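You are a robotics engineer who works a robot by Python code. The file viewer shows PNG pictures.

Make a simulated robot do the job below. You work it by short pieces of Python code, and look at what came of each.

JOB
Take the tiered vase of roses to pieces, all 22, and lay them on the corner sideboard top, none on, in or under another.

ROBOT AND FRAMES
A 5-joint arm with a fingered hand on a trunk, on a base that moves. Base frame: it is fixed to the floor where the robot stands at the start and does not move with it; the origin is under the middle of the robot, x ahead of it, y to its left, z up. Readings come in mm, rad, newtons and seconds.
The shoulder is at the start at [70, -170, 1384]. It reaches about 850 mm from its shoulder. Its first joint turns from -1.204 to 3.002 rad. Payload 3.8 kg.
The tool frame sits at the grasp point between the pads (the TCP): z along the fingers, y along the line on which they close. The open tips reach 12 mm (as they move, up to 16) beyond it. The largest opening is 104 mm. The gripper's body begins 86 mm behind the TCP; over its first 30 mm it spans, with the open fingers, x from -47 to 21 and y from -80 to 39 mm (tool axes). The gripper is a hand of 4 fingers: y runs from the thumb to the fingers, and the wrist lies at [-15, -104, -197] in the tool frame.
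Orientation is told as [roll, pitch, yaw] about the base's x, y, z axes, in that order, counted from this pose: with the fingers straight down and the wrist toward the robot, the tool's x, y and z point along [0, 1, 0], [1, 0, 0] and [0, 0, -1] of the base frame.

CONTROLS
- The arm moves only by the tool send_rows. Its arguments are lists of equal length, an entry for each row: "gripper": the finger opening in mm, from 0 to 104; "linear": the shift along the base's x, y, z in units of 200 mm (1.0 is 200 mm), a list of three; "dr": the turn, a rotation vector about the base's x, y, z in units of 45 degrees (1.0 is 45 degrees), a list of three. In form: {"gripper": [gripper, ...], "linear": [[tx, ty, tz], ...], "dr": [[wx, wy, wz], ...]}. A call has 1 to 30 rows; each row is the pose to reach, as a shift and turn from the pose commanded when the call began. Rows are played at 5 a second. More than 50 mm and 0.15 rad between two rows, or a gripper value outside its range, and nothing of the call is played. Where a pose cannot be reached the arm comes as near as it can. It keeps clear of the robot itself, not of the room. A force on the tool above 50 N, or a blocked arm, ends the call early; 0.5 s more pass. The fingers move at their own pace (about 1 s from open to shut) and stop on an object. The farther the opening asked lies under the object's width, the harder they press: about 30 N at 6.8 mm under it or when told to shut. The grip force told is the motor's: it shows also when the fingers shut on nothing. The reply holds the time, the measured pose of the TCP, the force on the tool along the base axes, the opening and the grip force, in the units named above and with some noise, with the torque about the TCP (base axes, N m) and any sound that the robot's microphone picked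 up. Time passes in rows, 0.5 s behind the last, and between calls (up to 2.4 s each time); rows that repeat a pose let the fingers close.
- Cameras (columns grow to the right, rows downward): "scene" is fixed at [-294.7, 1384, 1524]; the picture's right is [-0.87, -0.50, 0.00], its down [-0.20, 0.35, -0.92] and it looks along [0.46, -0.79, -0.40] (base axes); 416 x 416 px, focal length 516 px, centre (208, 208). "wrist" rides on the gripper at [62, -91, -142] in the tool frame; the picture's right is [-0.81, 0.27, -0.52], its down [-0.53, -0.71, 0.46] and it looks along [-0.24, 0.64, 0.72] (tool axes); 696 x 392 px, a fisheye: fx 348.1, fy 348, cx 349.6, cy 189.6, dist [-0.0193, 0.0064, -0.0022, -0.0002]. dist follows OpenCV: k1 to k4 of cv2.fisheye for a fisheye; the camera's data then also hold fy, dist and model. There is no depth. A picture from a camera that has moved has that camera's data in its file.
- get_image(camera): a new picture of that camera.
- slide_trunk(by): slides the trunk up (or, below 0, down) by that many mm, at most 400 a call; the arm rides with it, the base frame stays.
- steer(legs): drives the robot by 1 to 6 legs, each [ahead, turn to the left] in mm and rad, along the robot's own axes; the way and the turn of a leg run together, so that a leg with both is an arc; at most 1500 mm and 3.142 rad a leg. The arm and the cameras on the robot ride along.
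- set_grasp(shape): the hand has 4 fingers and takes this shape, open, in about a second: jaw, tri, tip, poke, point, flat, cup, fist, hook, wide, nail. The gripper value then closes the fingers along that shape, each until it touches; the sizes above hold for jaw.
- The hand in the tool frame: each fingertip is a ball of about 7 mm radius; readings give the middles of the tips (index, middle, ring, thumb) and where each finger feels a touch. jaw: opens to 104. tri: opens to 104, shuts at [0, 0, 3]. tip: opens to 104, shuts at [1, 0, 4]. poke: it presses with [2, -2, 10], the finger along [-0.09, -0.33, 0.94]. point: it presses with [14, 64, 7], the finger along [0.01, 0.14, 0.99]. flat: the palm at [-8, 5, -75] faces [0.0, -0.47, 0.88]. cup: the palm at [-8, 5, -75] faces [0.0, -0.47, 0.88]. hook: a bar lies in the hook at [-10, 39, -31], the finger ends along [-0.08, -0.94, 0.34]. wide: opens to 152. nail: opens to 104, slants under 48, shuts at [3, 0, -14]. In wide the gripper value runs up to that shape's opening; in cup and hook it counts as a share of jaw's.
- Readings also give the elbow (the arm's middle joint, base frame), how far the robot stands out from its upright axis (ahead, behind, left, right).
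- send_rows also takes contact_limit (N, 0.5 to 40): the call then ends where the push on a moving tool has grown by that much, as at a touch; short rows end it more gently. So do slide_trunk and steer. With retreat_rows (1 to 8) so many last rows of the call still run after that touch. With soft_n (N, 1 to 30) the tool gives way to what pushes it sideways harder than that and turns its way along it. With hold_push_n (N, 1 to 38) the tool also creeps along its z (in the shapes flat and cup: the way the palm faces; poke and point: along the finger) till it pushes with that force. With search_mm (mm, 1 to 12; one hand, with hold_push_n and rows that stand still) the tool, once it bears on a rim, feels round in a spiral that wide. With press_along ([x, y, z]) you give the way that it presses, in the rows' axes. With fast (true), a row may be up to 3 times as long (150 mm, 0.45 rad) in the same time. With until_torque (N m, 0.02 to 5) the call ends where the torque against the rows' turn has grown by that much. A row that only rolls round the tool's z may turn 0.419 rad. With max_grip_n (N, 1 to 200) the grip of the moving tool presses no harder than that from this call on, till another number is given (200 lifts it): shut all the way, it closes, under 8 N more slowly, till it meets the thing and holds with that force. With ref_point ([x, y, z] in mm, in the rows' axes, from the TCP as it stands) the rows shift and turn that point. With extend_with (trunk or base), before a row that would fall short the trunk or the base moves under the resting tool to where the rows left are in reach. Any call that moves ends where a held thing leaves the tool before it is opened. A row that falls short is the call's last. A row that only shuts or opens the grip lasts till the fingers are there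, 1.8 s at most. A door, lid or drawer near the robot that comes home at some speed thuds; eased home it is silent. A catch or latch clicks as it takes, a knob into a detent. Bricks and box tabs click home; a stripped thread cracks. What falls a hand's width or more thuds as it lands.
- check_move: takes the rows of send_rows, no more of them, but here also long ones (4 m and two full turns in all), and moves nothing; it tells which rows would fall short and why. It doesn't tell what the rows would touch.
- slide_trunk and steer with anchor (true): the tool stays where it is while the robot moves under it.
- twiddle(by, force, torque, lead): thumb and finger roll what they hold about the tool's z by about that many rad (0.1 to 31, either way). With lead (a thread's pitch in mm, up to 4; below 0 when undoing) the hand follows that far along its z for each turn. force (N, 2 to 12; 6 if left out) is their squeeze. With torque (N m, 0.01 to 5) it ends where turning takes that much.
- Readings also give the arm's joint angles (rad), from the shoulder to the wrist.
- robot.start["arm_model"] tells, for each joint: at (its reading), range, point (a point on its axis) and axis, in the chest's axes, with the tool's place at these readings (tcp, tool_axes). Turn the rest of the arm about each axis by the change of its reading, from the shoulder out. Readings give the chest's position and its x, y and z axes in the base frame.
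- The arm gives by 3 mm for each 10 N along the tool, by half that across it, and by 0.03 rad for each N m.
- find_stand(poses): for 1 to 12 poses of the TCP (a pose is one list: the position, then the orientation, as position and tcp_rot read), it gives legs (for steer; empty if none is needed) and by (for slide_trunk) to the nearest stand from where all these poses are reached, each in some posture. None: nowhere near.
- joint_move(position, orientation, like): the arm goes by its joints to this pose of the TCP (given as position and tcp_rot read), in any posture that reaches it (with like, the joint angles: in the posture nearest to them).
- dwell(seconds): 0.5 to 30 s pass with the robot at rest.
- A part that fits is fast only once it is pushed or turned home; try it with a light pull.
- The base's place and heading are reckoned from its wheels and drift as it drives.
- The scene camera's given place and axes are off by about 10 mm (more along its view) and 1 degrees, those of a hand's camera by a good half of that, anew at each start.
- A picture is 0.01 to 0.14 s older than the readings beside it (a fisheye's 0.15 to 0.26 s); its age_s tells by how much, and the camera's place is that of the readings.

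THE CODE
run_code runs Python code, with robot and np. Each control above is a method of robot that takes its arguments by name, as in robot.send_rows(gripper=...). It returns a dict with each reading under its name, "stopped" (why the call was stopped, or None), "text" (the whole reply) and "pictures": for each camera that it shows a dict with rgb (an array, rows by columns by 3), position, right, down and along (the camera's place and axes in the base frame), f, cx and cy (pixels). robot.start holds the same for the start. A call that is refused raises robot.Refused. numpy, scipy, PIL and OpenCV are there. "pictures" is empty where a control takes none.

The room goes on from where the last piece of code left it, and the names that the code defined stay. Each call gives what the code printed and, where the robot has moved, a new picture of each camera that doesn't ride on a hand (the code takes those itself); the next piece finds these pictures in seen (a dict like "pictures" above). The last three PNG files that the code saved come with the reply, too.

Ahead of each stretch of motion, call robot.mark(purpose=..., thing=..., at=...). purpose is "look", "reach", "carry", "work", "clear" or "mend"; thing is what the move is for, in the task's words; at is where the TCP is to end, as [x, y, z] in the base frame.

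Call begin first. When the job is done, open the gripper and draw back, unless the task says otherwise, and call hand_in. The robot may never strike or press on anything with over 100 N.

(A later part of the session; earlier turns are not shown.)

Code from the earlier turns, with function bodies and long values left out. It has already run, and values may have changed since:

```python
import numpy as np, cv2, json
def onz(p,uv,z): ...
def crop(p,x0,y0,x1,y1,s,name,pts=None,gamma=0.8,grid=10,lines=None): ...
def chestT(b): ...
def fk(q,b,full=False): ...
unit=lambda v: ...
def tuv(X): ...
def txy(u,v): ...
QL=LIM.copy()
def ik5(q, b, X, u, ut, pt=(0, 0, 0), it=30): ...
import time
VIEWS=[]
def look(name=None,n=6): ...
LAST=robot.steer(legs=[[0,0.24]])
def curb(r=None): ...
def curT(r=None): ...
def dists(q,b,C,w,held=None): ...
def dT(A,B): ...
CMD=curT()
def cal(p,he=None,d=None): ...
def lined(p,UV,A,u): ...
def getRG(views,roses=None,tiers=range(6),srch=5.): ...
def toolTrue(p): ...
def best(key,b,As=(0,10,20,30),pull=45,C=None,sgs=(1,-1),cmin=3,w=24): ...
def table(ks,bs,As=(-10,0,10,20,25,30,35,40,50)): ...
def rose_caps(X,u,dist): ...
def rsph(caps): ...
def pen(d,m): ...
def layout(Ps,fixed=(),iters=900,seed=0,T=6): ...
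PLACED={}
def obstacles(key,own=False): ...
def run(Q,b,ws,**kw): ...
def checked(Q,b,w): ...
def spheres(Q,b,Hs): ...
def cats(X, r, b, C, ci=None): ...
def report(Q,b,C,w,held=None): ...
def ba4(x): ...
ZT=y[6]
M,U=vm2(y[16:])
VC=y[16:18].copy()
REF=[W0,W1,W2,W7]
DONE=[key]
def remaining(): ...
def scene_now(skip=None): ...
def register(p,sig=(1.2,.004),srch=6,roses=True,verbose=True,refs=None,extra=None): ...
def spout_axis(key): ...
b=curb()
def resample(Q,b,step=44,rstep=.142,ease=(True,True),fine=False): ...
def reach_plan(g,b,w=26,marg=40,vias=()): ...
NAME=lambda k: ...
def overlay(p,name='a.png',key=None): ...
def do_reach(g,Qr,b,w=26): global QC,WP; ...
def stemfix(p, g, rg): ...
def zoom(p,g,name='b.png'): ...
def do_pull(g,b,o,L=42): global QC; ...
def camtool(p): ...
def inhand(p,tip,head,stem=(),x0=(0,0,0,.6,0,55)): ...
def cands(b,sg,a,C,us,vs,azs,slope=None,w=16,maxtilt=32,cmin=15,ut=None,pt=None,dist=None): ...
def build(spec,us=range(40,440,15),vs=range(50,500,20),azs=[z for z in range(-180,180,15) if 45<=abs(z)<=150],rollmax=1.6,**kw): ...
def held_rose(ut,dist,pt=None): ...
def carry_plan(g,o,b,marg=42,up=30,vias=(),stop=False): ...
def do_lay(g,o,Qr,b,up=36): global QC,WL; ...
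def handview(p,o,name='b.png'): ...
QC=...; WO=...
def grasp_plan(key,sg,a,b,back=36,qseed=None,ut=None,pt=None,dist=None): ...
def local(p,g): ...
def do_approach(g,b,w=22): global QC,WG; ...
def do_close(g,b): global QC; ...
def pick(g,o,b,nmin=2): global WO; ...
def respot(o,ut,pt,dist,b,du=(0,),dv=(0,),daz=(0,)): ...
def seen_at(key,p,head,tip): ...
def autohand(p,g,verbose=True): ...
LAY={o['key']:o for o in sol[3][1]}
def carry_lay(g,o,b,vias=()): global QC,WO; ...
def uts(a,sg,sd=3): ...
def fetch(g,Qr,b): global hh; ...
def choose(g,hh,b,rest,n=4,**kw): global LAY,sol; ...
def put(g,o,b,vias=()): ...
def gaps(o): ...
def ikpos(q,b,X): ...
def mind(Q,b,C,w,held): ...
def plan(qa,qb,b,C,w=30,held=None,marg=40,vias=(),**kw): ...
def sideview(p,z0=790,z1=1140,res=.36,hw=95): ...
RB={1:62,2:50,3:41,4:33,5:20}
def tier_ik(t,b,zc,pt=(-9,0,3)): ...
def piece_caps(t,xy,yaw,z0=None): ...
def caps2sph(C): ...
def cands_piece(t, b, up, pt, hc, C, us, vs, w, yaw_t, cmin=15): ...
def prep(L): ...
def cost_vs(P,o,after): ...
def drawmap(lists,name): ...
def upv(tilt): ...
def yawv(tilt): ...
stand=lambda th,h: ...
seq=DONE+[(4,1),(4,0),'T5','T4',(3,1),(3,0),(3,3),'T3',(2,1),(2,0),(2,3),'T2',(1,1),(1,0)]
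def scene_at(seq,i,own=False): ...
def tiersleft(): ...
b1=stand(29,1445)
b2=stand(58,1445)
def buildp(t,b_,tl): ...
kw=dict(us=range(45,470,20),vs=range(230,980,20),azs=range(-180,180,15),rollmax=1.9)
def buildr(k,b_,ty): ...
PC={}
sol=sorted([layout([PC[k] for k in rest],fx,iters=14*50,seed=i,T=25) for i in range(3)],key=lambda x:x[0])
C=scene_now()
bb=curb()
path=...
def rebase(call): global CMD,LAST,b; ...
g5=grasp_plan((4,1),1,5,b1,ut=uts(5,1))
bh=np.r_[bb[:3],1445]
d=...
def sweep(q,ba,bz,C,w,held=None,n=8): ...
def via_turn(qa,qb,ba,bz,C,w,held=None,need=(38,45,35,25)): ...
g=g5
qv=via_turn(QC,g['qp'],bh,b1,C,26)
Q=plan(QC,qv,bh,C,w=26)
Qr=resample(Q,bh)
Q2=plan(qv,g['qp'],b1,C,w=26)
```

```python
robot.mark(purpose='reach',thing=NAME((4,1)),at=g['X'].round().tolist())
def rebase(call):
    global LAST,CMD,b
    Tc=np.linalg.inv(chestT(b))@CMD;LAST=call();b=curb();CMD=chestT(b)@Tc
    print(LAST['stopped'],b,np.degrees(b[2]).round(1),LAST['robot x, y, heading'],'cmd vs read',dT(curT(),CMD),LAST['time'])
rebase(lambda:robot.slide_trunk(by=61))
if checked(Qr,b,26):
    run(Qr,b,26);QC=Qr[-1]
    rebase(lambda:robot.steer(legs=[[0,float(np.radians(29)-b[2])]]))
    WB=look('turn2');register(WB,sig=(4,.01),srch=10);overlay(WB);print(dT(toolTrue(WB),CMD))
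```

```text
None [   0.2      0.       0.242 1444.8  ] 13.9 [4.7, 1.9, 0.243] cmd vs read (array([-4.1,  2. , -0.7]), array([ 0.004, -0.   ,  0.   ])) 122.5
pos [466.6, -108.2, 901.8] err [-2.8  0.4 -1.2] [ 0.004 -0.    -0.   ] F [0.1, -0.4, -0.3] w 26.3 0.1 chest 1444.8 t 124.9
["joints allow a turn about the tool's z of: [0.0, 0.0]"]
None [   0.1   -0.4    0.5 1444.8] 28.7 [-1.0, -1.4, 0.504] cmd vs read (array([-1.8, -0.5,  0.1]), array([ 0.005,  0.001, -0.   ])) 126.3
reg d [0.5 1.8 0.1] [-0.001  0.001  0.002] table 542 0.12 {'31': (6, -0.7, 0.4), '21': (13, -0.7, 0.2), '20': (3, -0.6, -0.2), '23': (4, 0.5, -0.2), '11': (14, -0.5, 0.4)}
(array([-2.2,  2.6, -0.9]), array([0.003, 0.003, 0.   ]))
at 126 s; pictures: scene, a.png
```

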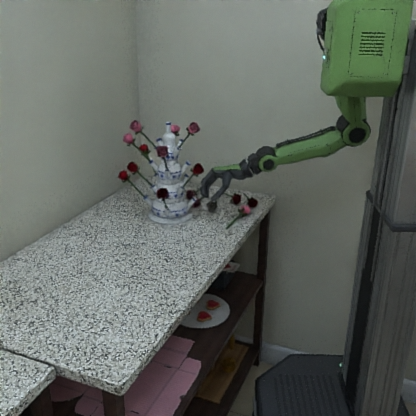

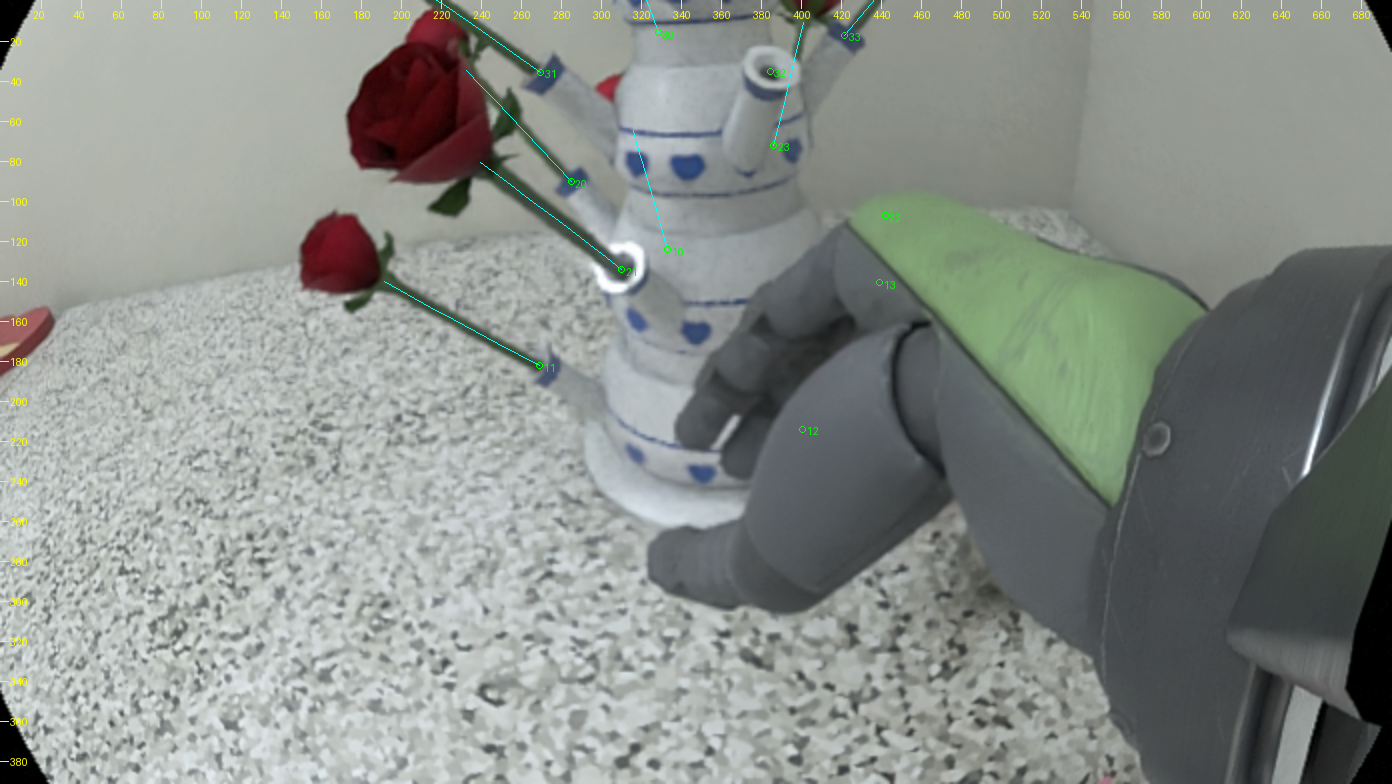

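```python
for z in(ZT,ZT+30,ZT+60):print(z,tuv(np.array([onz(cal(WB),uv,z) for uv in[(25,156),(22,170),(2,186),(2,162)]])).round())
crop(cal(WB),0,130,120,220,8,'d.png')
CMD[:3,3]+=[-1.5,1.5,-.5];REF.append(WB);DB=np.array([.5,1,0,0,0,0.])
LAY.update({o['key']:o for o in sol[0][1]})
g=grasp_plan((4,1),1,5,b,ut=uts(5,1));Qr,m=reach_plan(g,b)
if m[0]>18 and m[2]>15:fetch(g,Qr,b)
crop(cal(WB),0,130,120,220,8,'d.png')
```

```text
801.5690109129035 [[ 573. 1252.]
 [ 489. 1164.]
 [ 424. 1193.]
 [ 572. 1404.]]
831.5690109129035 [[ 500. 1136.]
 [ 427. 1060.]
 [ 370. 1085.]
 [ 499. 1269.]]
861.5690109129035 [[ 427. 1021.]
 [ 364.  955.]
 [ 316.  976.]
 [ 427. 1134.]]
(4, 1) grasp (27, 1, 5, 1) e 0.00 0.00 [-0.222  0.318  1.572  0.639  1.193] clear [ 28. 185.  89.  93.] pre [-0.281  0.456  1.582  0.659  1.285] 24 0.25 z [ 0.38  0.92 -0.06]
n 10 obj [43, 40, 42, 39, 40, 40, 42, 32, 27, 26] min obj/table/wall/self [26. 93. 40. 78.]
pos [525.9, 19.4, 1099.8] err [-2.2 -1.4 -0.3] [-0.001  0.003  0.005] F [0.1, -0.6, -0.5] w 26.3 0.0 chest 1444.8 t 128.6
["joints allow a turn about the tool's z of: [0.0, 0.0]"]
reg d [-0.7  0.6 -1. ] [-0.002  0.001  0.001] table 1 0.04 {'41': (7, -0.1, 0.4), '40': (8, -0.2, 0.6), '31': (12, -0.2, 0.3)}
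true-cmd (array([-2.1, -0.3, -0.5]), array([-0.002,  0.003,  0.005]))
n 5 obj [32, 28, 28, 28, 28] min obj/table/wall/self [ 28. 185.  55.  93.]
pos [534.5, 53.5, 1106.3] err [-1.6 -2.1 -0.8] [0.003 0.004 0.006] F [0.3, 0.4, -0.3] w 22.5 0.0 chest 1444.8 t 130.5
["joints allow a turn about the tool's z of: [0.0, 0.0]"]
reg d [-0.   2.  -0.8] [0.007 0.001 0.006] table 1 0.22 {'41': (3, 5.0, 1.4), '31': (12, -2.7, 0.2)}
true-cmd (array([-0.6, -0.3,  0.7]), array([0.009, 0.005, 0.01 ])) grasp point off (tool) [ 0.1 -1.4 -0.7] touch None
pos [533.9, 53.2, 1105.7] err [-1.2 -2.2 -0.7] [-0.     0.004  0.005] F [-0.8, -0.4, 0.5] w 0.7 7.8 chest 1444.8 t 132.0
['touch: [[7.1, 3.8, 4.0], [-10.5, 0.8, 5.7], [-26.9, -1.9, 4.7], [0.2, -2.4, 5.0]]', "joints allow a turn about the tool's z of: [0.0, 0.0]"]
pos [508.5, 64.6, 1136.9] err [ 0.  -0.1 -0.6] [ 0.006 -0.002  0.004] F [0.1, -0.4, -0.1] w 0.0 7.7 chest 1444.8 t 134.2
['touch: [[6.5, 3.3, 4.7], [-10.4, 1.2, 6.6], -, [-0.3, -2.5, 6.6]]', "joints allow a turn about the tool's z of: [0.0, 0.0]"]
in hand: score 6.86 a 7 side 8 [-2.5 -1.3  4.3]
at 134 s; pictures: scene, c.png, b.png, d.png
```

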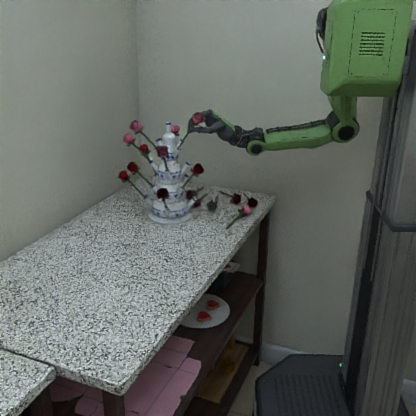

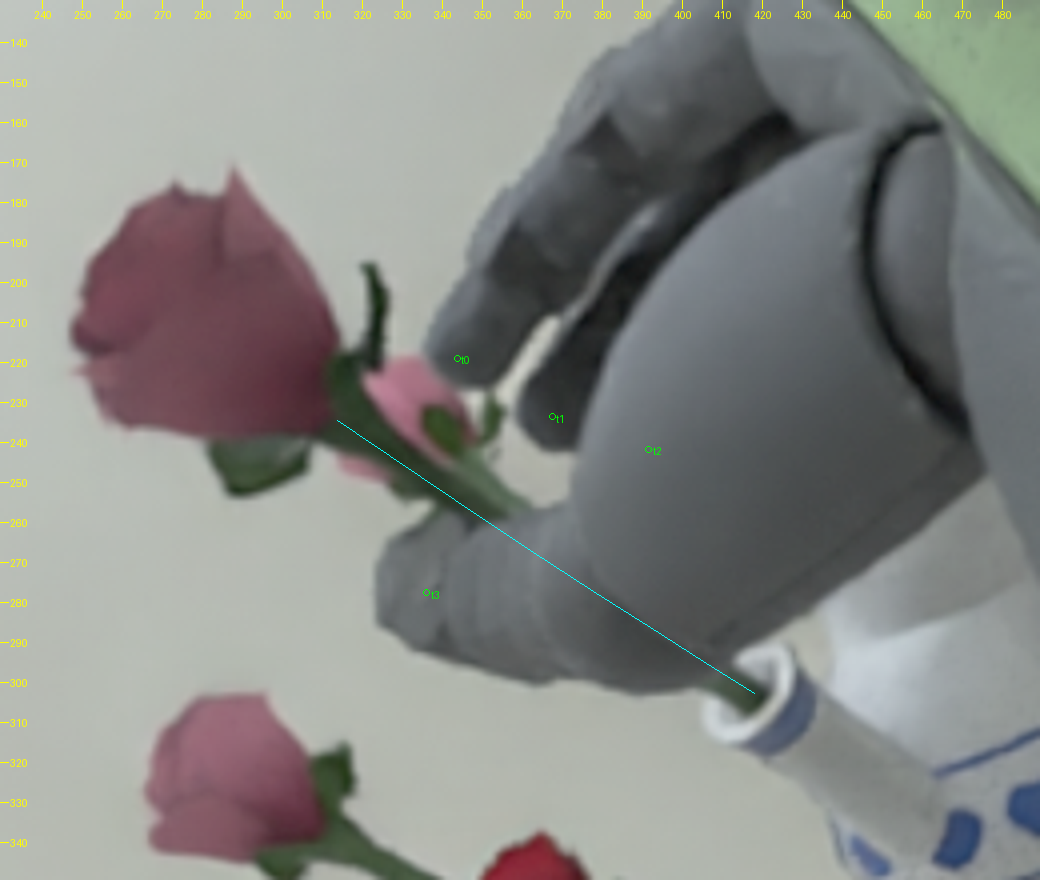

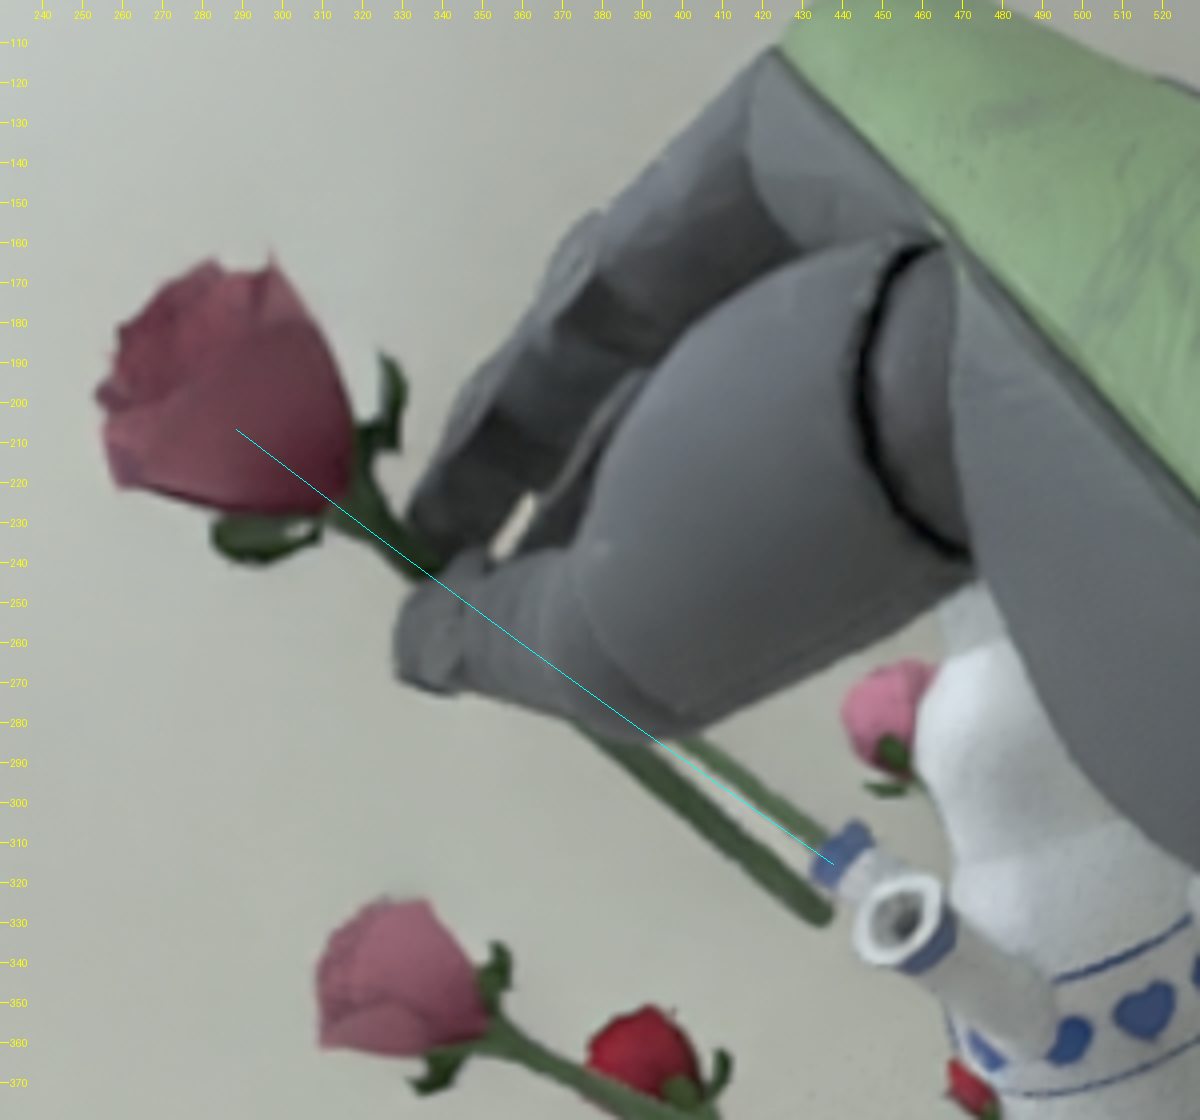

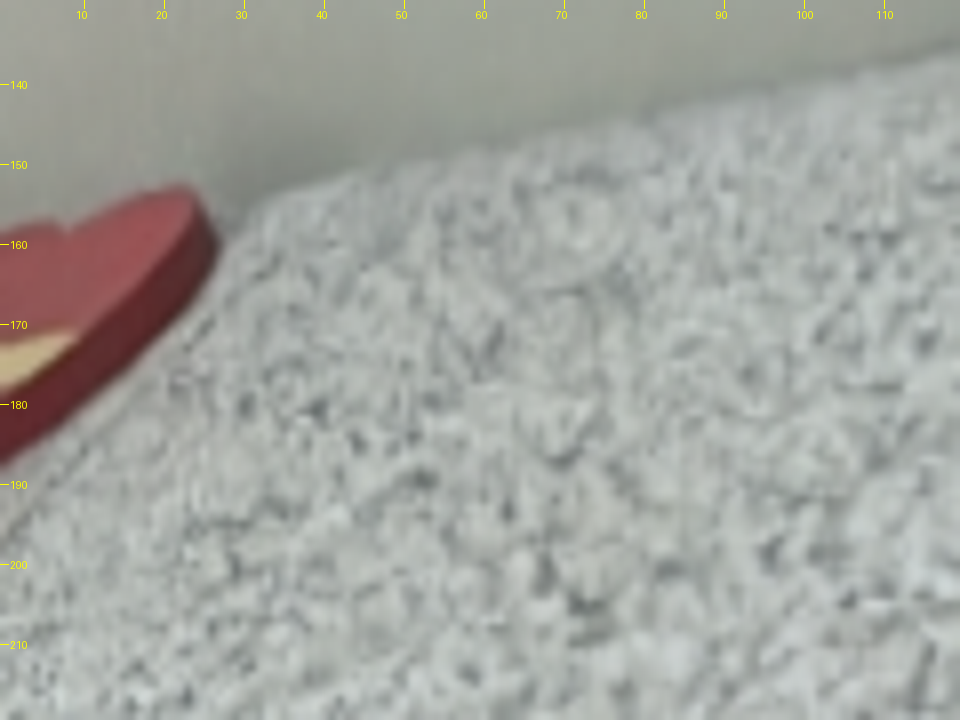

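```python
print(LAST['fingertips'],LAST['touch'])
for v in VIEWS:
    if v['name'] in('out','out50') :
        r=v['r'];print(np.array([np.array(t)-f_ for t,f_ in zip(r['touch'],r['fingertips']) if t is not None]).round(1).tolist(),r['fingertips'][3])
inhand(WO,(435,329),(285,197),[(332,240),(392,292)],x0=(-2,0,6,.12,.1,57))
```

```text
[[5.8, 8.0, 3.7], [-10.2, 4.2, 4.6], [-27.0, 0.2, -0.1], [-0.1, -8.4, 2.6]] [[6.5, 3.3, 4.7], [-10.4, 1.2, 6.6], None, [-0.3, -2.5, 6.6]]
[[0.6, -4.8, -2.7], [0.1, -5.3, -0.4], [-0.2, 6.1, -1.1]] [0.1, -9.3, 2.3]
[[10.1, 13.2, -37.2], [0.6, -4.1, -0.7], [-1.6, 4.8, -1.7]] [0.3, -7.7, 1.5]
[[0.2, 0.2, -16.7], [1.2, -4.1, 1.2], [-1.6, 3.2, -3.6]] [1.2, -8.5, 3.4]
[[0.0, -3.0, -4.2], [-0.6, -5.1, -1.0], [1.0, -4.9, 4.7], [-1.8, 5.1, -1.8]] [1.1, -10.1, 2.7]
[[0.5, -3.3, -5.0], [-0.6, -5.5, -0.7], [1.9, -1.8, 7.2], [-1.0, 4.6, -1.6]] [-0.4, -9.5, 3.1]
[[-0.3, -3.6, -1.0], [-0.9, -5.2, 2.9], [0.7, 5.8, 0.5]] [-1.0, -11.4, 3.3]
[[-1.0, -6.7, -0.5], [0.0, -4.9, -1.4], [0.5, -5.9, -2.7], [-1.1, 5.8, -0.3]] [1.2, -11.1, 3.4]
[[0.7, -4.7, 1.0], [-0.2, -3.0, 2.0], [-0.2, 5.9, 4.0]] [-0.1, -8.4, 2.6]
pt [-2.7 -1.6  3.7] a 7.0 side 8.0 dist 54.0 cost 1.8 head [43.  5. -2.]
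at 134 s; pictures: none, as the robot has not moved
```

```python
T1o=dict(key='T1',t=1,X=np.r_[VC,ZT],caps=piece_caps(1,VC,np.arctan2(*(M[1,0][:2]-VC)[::-1]))[1::4],S=np.zeros((1,4)));T1o['caps'][:,6]=0
def localspot(g,hh,b,R=24,daz=20):
    o=LAY[g['key']];L=cands(b,g['sg'],int(np.clip(5*round(hh[1]/5),-20,60)),scene_now(),o['g'][0]+np.arange(-R,R+1,8),o['g'][1]+np.arange(-R,R+1,8),o['g'][2]+np.arange(-daz,daz+1,5),ut=hh[4],pt=hh[3],dist=g['dist'],maxtilt=34)
    for x in L:x['pen']=1.5*abs(x['q'][4])+.15*max(55-tuv(x['caps'][0,3:6])[0,0],0);x['key']=g['key']
    P=prep(L);c=P['base']+1.5*sum(cost_vs(P,x,True)[0] for x in PLACED.values())+.7*sum(cost_vs(P,LAY[k],False)[0] for k in seq if k not in DONE)+.3*pen(cost_vs(P,T1o,True)[1],32)
    o=L[np.argmin(c)];print('spot',o['g'],'c %.0f drop %.0f tilt %.0f'%(o['c'],o['drop'],o['tilt']),gaps(o),c.min().round(1),o['q']);LAY[g['key']]=o;return o
o=localspot(g,hh,b)
if min(gaps(o))>=16:put(g,o,b)
```

```text
spot [105. 290.  90.] c 16 drop 4 tilt -3 [24, 18] 9.9 [-0.247  0.216  1.601 -0.791  0.335]
n 16 obj [8, 21, 36, 39, 41, 44, 45, 43, 40, 40, 42, 53, 57, 53, 45, 38] min obj/table/wall/self [ 8. 33. 40. 76.]
pos [457.3, -46.7, 823.1] err [-1.8 -2.4 -1.6] [ 0.002 -0.005 -0.001] F [-0.1, -0.6, 1.8] w 0.0 5.3 chest 1444.8 t 138.5
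["joints allow a turn about the tool's z of: [0.0, 0.0]"]
pos [456.6, -46.2, 860.8] err [-2.5 -1.9  0.1] [ 0.001  0.001 -0.006] F [-0.1, 0.6, 0.4] w 23.9 0.0 chest 1444.8 t 140.4
["joints allow a turn about the tool's z of: [0.0, 0.0]"]
at 140 s; pictures: scene, l.png
```

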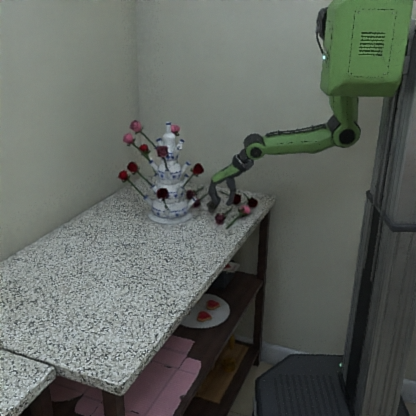

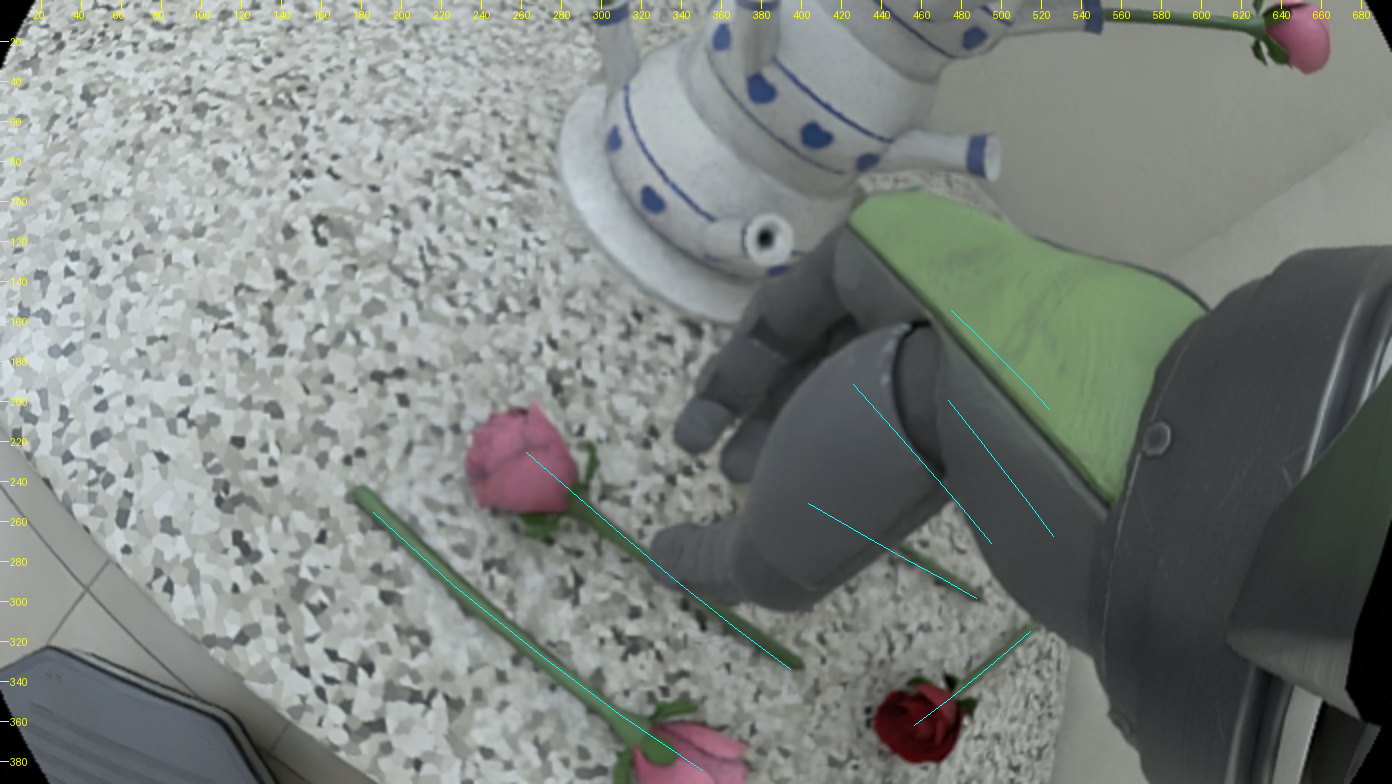

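```python
PTG=np.array([-2.5,-1.3,1.8])
def stemfix(p,g,rg):
    k=g['key']
    if (0,k) not in rg or len(rg[0,k])<4:return np.zeros(3)
    q=cal(p);o_=rg[0,k];e=lined(q,o_[:,:2],M[k],U[k])
    if e.std()>1.3:return np.zeros(3)
    wt=np.exp(-((o_[:,2]-g['dist'])/35)**2);n=unit(np.cross(M[k]-q['position'],U[k]))
    return n*(e@wt/wt.sum())/q['f']*np.linalg.norm(g['X']-q['position'])*.7
_getRG=getRG
def getRG(views,roses=None,tiers=range(6),srch=5.):
    R=_getRG(views,roses,tiers,srch);out={}
    for (i,k),o_ in R.items():
        e=lined(views[i],o_[:,:2],M[k],U[k]);ok=np.abs(e-np.polyval(np.polyfit(o_[:,2],e,1),o_[:,2]))<1.2
        if ok.sum()>=4 and ok.mean()>.7:out[i,k]=o_[ok]
    return out
gs=[grasp_plan((4,0),sg,a,b2,ut=uts(a,sg)) for sg,a in((1,10),(1,15),(1,20),(-1,5),(-1,10),(-1,15))]
```

```text
(4, 0) grasp (16, 1, 10, 2) e 0.00 0.00 [-0.474  1.225  2.037 -1.157  2.449] clear [ 15. 283.  61. 234.] pre [-0.663  1.491  2.161 -1.327  2.781] 18 -0.25 z [ 0.34  0.52 -0.78]
(4, 0) grasp (22, 1, 15, 1) e 0.02 0.00 [-0.332  1.075  2.041 -1.321  2.207] clear [ 21. 285.  75. 221.] pre [-0.412  1.198  2.163 -1.469  2.356] 17 -0.25 z [ 0.37  0.42 -0.83]
(4, 0) grasp (26, 1, 20, 0) e 0.00 0.02 [-0.233  0.989  2.031 -1.441  2.04 ] clear [ 26. 287.  93. 211.] pre [-0.289  1.078  2.152 -1.581  2.147] 17 -0.25 z [ 0.37  0.34 -0.86]
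(4, 0) grasp (15, -1, 5, 0) e 0.00 0.00 [-0.85   1.721  1.378  0.788 -0.06 ] clear [ 14. 271. 116. 245.] pre [-0.855  1.739  1.241  1.122 -0.069] 23 -0.25 z [ 0.4   0.56 -0.72]
(4, 0) grasp (22, -1, 10, 0) e 0.00 0.00 [-0.89   1.789  1.364  0.804  0.026] clear [ 21. 272. 133. 242.] pre [-0.905  1.789  1.225  1.139 -0.019] 24 0 z [ 0.37  0.5  -0.78]
(4, 0) grasp (25, -1, 15, 0) e 0.00 0.00 [-0.93   1.855  1.344  0.825  0.109] clear [ 23. 272. 150. 239.] pre [-0.946  1.848  1.208  1.155  0.046] 25 0 z [ 0.35  0.44 -0.83]
at 140 s; pictures: none, as the robot has not moved
```

```python
for a in(5,15):grasp_plan((4,0),1,a,b,ut=uts(a,1))
g=grasp_plan((4,0),1,12 if False else 15,b,ut=uts(15,1));Qr,m=reach_plan(g,b)
for q in Qr[::2]:print(q,fk(q,b)[:3,3].round())
if m[0]>15 and m[2]>15:fetch(g,Qr,b)
```

```text
(4, 0) grasp (11, 1, 5, 2) e 0.00 0.01 [ 0.25   0.175  1.801 -1.058  1.127] clear [  9. 280. 189.  61.] pre [ 0.21   0.231  1.929 -1.136  1.174] 23 0 z [ 0.29  0.62 -0.73]
(4, 0) grasp (28, 1, 15, 2) e 0.00 0.01 [ 0.346  0.159  1.767 -1.268  0.992] clear [ 25. 282. 203.  58.] pre [ 0.313  0.212  1.892 -1.345  1.031] 23 0 z [ 0.18  0.51 -0.84]
(4, 0) grasp (28, 1, 15, 2) e 0.00 0.01 [ 0.346  0.159  1.767 -1.268  0.992] clear [ 25. 282. 203.  58.] pre [ 0.313  0.212  1.892 -1.345  1.031] 23 0 z [ 0.18  0.51 -0.84]
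n 16 obj [42, 47, 40, 43, 39, 40, 50, 41, 40, 41, 41, 37, 28, 24, 23, 23] min obj/table/wall/self [23. 68. 96. 69.]
[-0.287  0.248  1.827 -0.952  0.368] [462. -40. 881.]
[-0.268  0.275  2.076 -1.16   0.392] [474. -24. 962.]
[-0.193  0.296  2.248 -1.293  0.401] [ 495.   -4. 1040.]
[-0.061  0.301  2.326 -1.355  0.412] [ 529.   20. 1113.]
[ 0.117  0.288  2.269 -1.343  0.487] [ 580.   49. 1171.]
[ 0.253  0.255  2.069 -1.296  0.701] [ 631.   74. 1171.]
[ 0.302  0.227  1.941 -1.319  0.921] [ 647.   86. 1145.]
[ 0.313  0.213  1.895 -1.343  1.025] [ 648.   90. 1131.]
pos [646.9, 89.4, 1129.1] err [-0.8 -0.9 -0.9] [-0.001 -0.001 -0.004] F [-0.7, -0.1, -0.3] w 25.9 0.0 chest 1444.8 t 143.9
["joints allow a turn about the tool's z of: [0.0, 0.0]"]
reg d [-1.  -0.5  0.7] [ 0.004 -0.005  0.003] table 358 0.11 {'40': (8, -3.2, 1.7), '30': (7, 0.3, 0.4), '33': (5, 2.0, 1.5), '20': (14, 0.1, 0.6)}
true-cmd (array([-0.6, -1.1,  0.1]), array([ 0.001, -0.005, -0.001]))
n 5 obj [32, 31, 28, 26, 26] min obj/table/wall/self [ 26. 282. 191.  58.]
pos [655.3, 113.5, 1104.6] err [-1.8 -3.1 -1. ] [-0.    -0.003 -0.001] F [-0.3, 0.6, 0.4] w 23.3 0.1 chest 1444.8 t 145.4
["joints allow a turn about the tool's z of: [0.0, 0.0]"]
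reg d [-1.6 -0.1 -0.5] [ 0.002 -0.003 -0.001] table 375 0.11 {'40': (4, 0.7, 1.6), '20': (14, -0.2, 0.4), '23': (8, 0.5, 1.0), '10': (6, -0.4, -1.4)}
true-cmd (array([-2. , -2.8, -0.4]), array([ 0.002, -0.006, -0.004])) grasp point off (tool) [1.8 1.3 0.4] touch None
pos [657.1, 114.9, 1104.7] err [-1.  -1.9 -0.4] [ 0.001 -0.002 -0.002] F [0.5, -0.1, -0.2] w 2.6 7.8 chest 1444.8 t 147.1
['touch: [[4.9, 2.4, 2.0], [-10.0, 1.3, 5.1], -, [-0.1, -4.1, 3.1]]', "joints allow a turn about the tool's z of: [0.0, 0.0]"]
pos [665.6, 142.2, 1135.6] err [-1.8 -1.3 -0.5] [ 0.    -0.002 -0.003] F [-0.8, 0.2, -0.3] w 2.6 7.9 chest 1444.8 t 149.2
['touch: [[6.2, 1.4, 2.1], [-10.2, 1.7, 5.2], -, [0.1, -3.9, 3.1]]', "joints allow a turn about the tool's z of: [0.0, 0.0]"]
in hand: score 6.95 a 16 side 8 [-2.5 -1.3 -0.2]
at 149 s; pictures: scene, a.png, c.png, b.png
```

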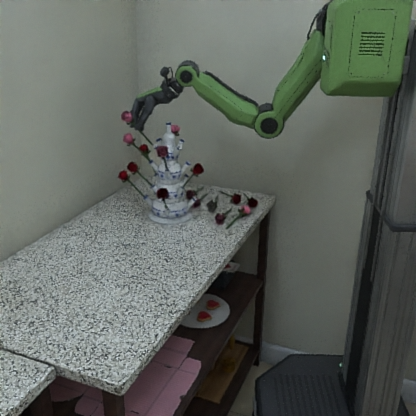

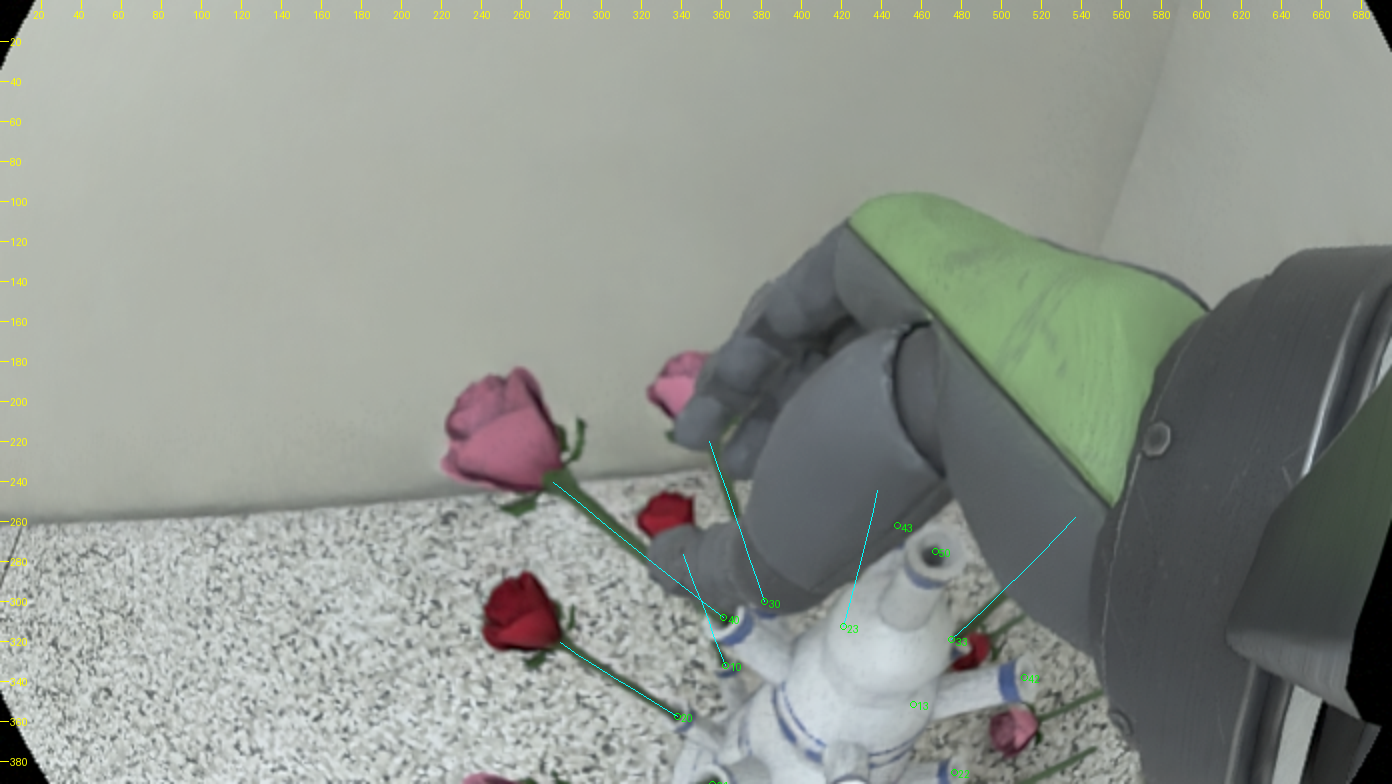

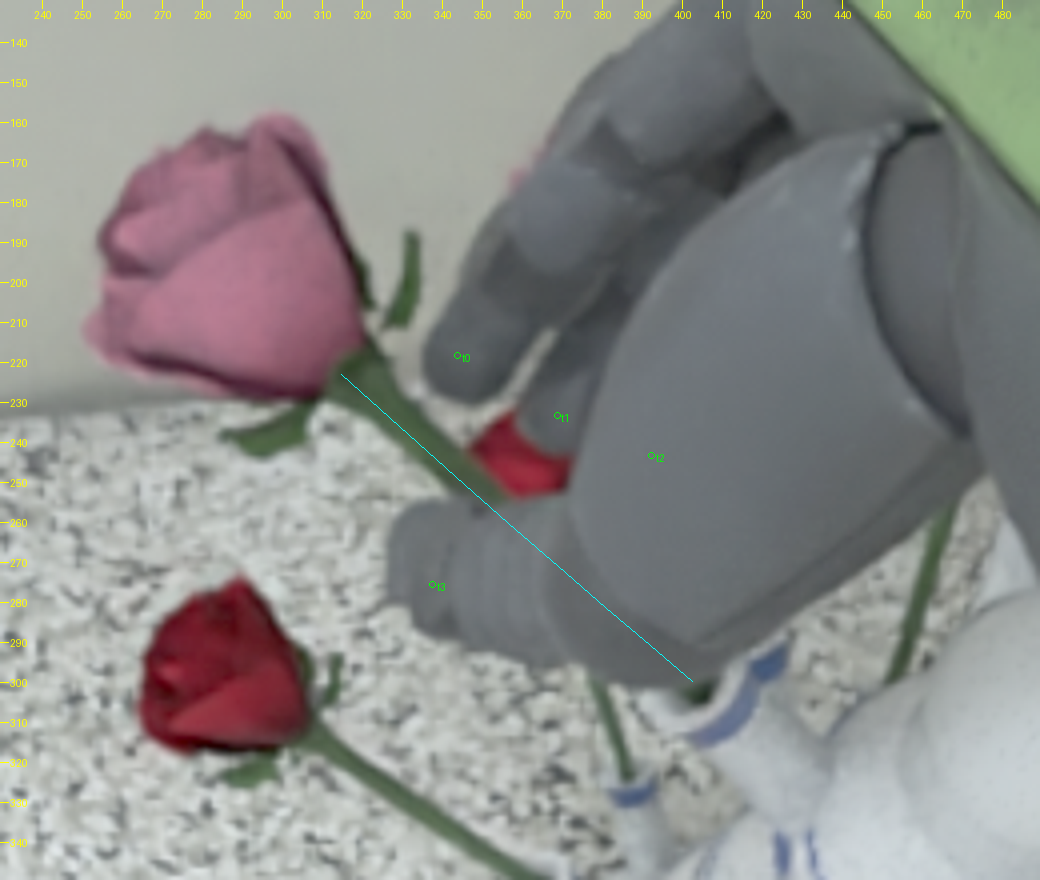

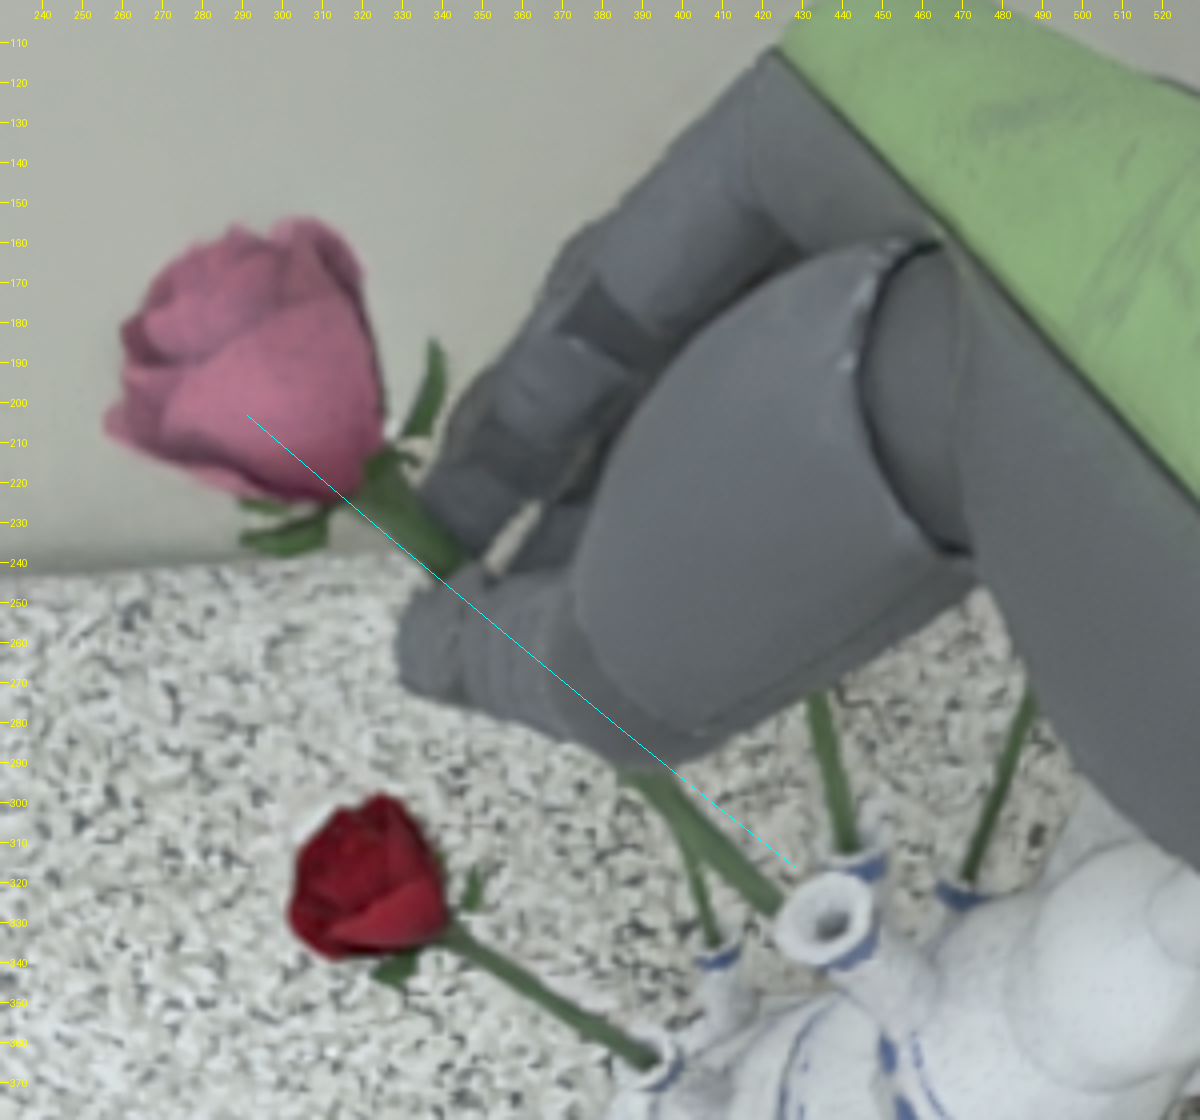

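```python
C=scene_now();hd=held_rose(hh[4],g['dist'],hh[3])
d=np.array([dists(QC,np.r_[b[:2],t,b[3]],C,5,hd)[1] for t in np.linspace(b[2],b2[2]+.02,16)]);print(d.round().T)
P0=build([((4,0),b2,[(1,15)])],ut=hh[4],pt=hh[3],dist=g['dist'],**kw)[0]
for o in P0['L']:o['pen']=1.5*abs(o['q'][4])+.1*max(55-o['g'][0],0)
PC[4,0]=prep(P0['L'])
def addT1(P):
    if not P.get('t1'):P['base']=P['base']+.5*pen(cost_vs(P,T1o,True)[1],25);P['t1']=True
for P in PC.values():addT1(P)
rest=[(4,0)]+[k for k in seq if k not in DONE];fx=list(PLACED.values());t0=time.time()
sol=sorted([layout([PC[k] for k in rest],fx,iters=13*70,seed=i,T=18) for i in range(6)],key=lambda x:x[0]);print([round(x[0],1) for x in sol],time.time()-t0)
drawmap([(round(x[0]),x[1]+fx) for x in sol],'m.png')
```

```text
[[ 11.  30.  42.  38.  42.  52.  66.  82. 101. 120. 140. 150. 151. 154. 157. 161.]
 [269. 269. 269. 269. 269. 269. 269. 269. 269. 269. 269. 269. 269. 269. 269. 269.]
 [192. 194. 197. 200. 205. 210. 217. 224. 232. 241. 250. 259. 268. 274. 280. 286.]
 [ 55.  55.  55.  55.  55.  55.  55.  55.  55.  55.  55.  55.  55.  55.  55.  55.]]
(4, 0) 878;[np.float64(31.1), np.float64(31.5), np.float64(33.1), np.float64(41.3), np.float64(41.3), np.float64(41.3)] 125.71822595596313
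at 149 s; pictures: m.png
```

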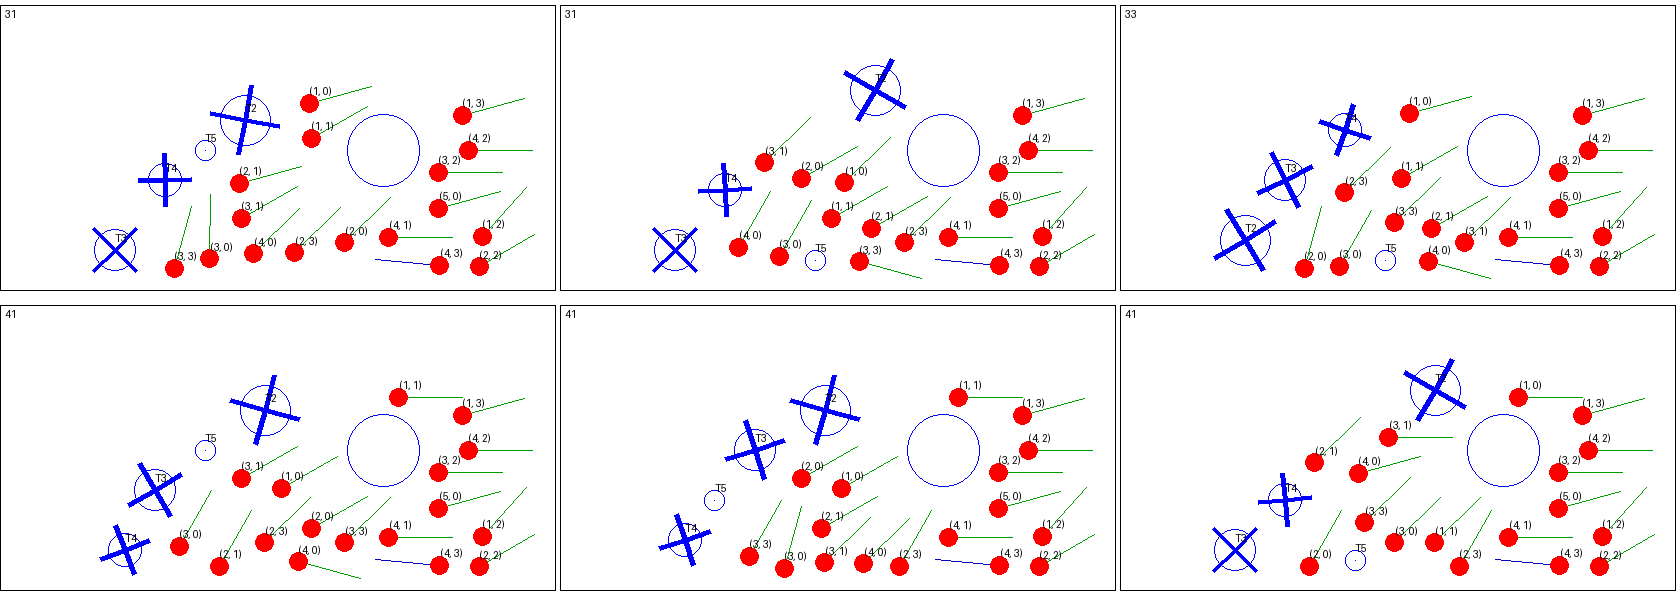

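```python
robot.mark(purpose='carry',thing=NAME((4,0)),at=[*txy(110,550).round().tolist(),822])
rebase(lambda:robot.steer(legs=[[0,float(np.radians(58)-b[2])]]));print(LAST.get('touch'))
WB=look('turn3');register(WB,sig=(4,.01),srch=10);overlay(WB);print(dT(toolTrue(WB),CMD));hh=autohand(WB,g)
for t in(2,3,4,5):
    P=PC['T%d'%t];P['base']=P['base']+.15*np.maximum(RB[t]+110-np.array([o['g'][0] for o in P['L']]),0)
sol=sorted([layout([PC[k] for k in rest],fx,iters=13*60,seed=i,T=15) for i in range(3)],key=lambda x:x[0]);print([round(x[0],1) for x in sol])
drawmap([(round(x[0]),x[1]+fx) for x in sol],'m.png')
```

```text
None [   0.7     -0.4      1.016 1444.8  ] 58.2 [0.5, -2.9, 1.014] cmd vs read (array([ 0.8, -1. , -0.6]), array([ 0.005, -0.002, -0.004])) 151.2
[[6.6, 3.0, 2.2], [-9.4, 1.0, 5.0], None, [-0.4, -3.8, 3.3]]
reg d [-0.  -0.7  1.6] [ 0.001 -0.001 -0.004] table 208 0.1 {}
(array([ 1.7, -3.2,  1.1]), array([ 0.002, -0.003, -0.008]))
in hand: score 7.24 a 17 side 6 [-2.5 -1.3  1.3]
[np.float64(37.7), np.float64(52.9), np.float64(59.8)]
at 151 s; pictures: scene, a.png, m.png
```

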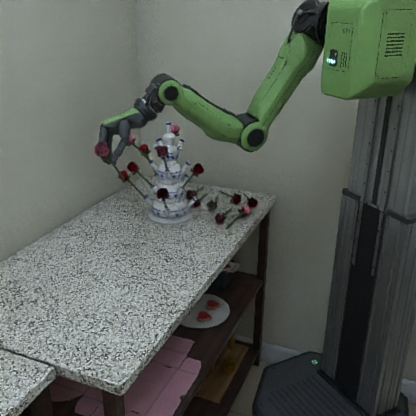

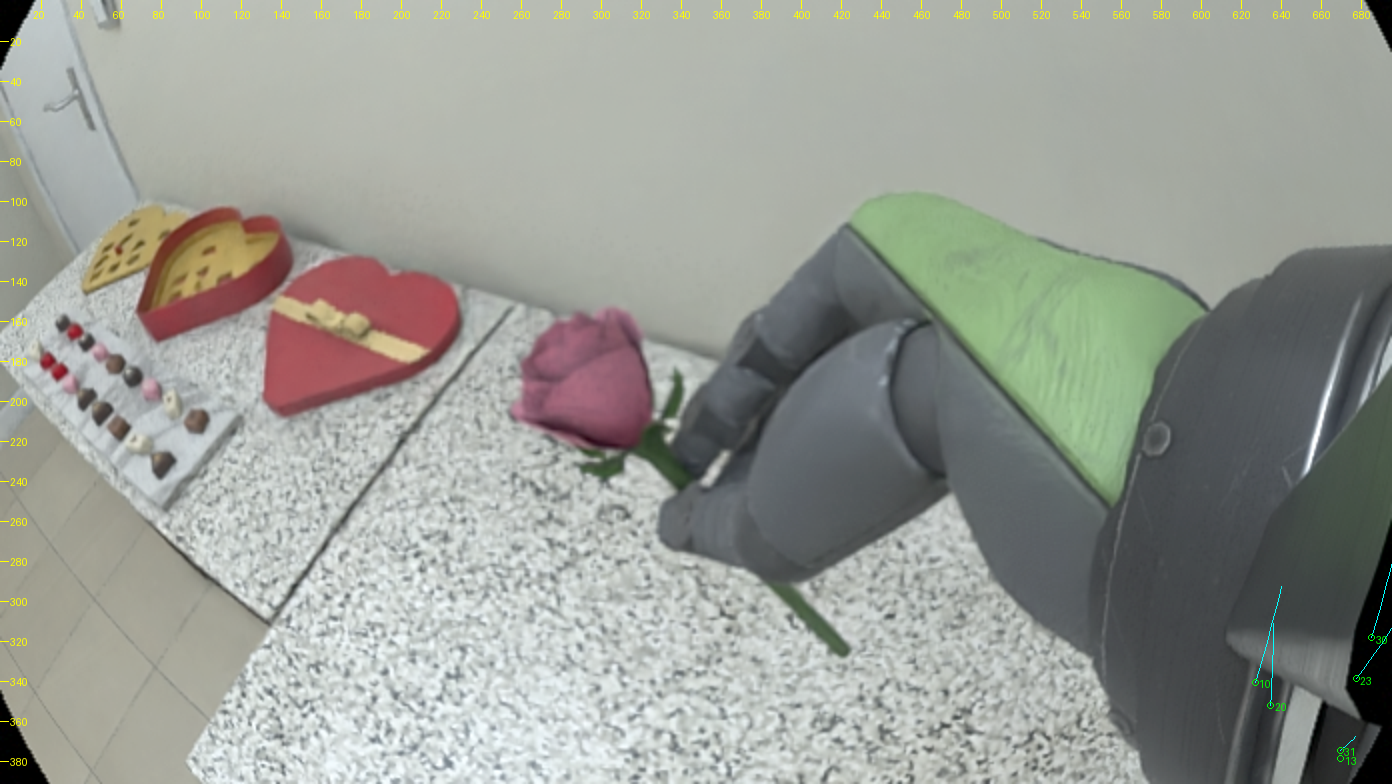

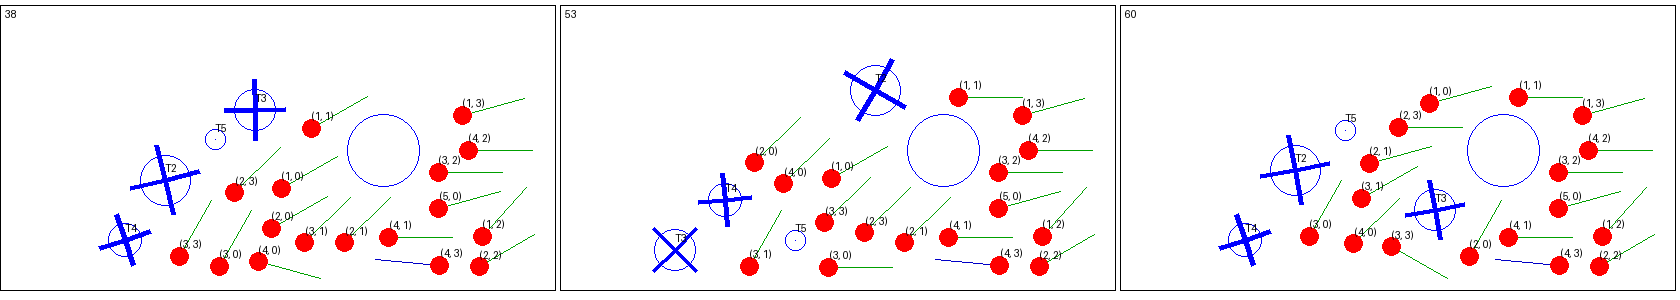

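```python
REF.append(WB);DB=np.zeros(6);b2=b.copy()
LAY.update({o['key']:o for o in sol[0][1]})
L=cands(b,1,15,scene_now(),[115],[550],[135],ut=hh[4],pt=hh[3],dist=g['dist']);print([(x['c'],x['tilt'],x['q']) for x in L])
o=min(L,key=lambda x:abs(x['tilt']));o['key']=(4,0);LAY[4,0]=o
put(g,o,b)
```

```text
[(np.float64(61.79240585214433), np.float64(-10.63060061986675), array([-0.088,  0.167,  1.49 , -0.937, -0.041]))]
n 10 obj [157, 156, 157, 125, 97, 74, 60, 58, 68, 78] min obj/table/wall/self [ 57.  33. 233.  53.]
pos [435.0, 213.7, 821.2] err [ 0.4 -0.9  0.1] [ 0.007 -0.007 -0.001] F [-0.2, -0.6, 0.0] w 2.5 8.1 chest 1444.8 t 154.1
['touch: [[6.1, 3.1, 1.9], [-10.1, -0.4, 5.1], -, [0.1, -4.0, 2.9]]', "joints allow a turn about the tool's z of: [0.0, 0.0]"]
pos [435.5, 213.0, 855.5] err [ 1.  -1.6 -1.7] [ 0.003 -0.004 -0.002] F [0.4, -0.2, -0.1] w 22.9 0.0 chest 1444.8 t 156.2
["joints allow a turn about the tool's z of: [0.0, 0.0]"]
at 156 s; pictures: scene, l.png
```

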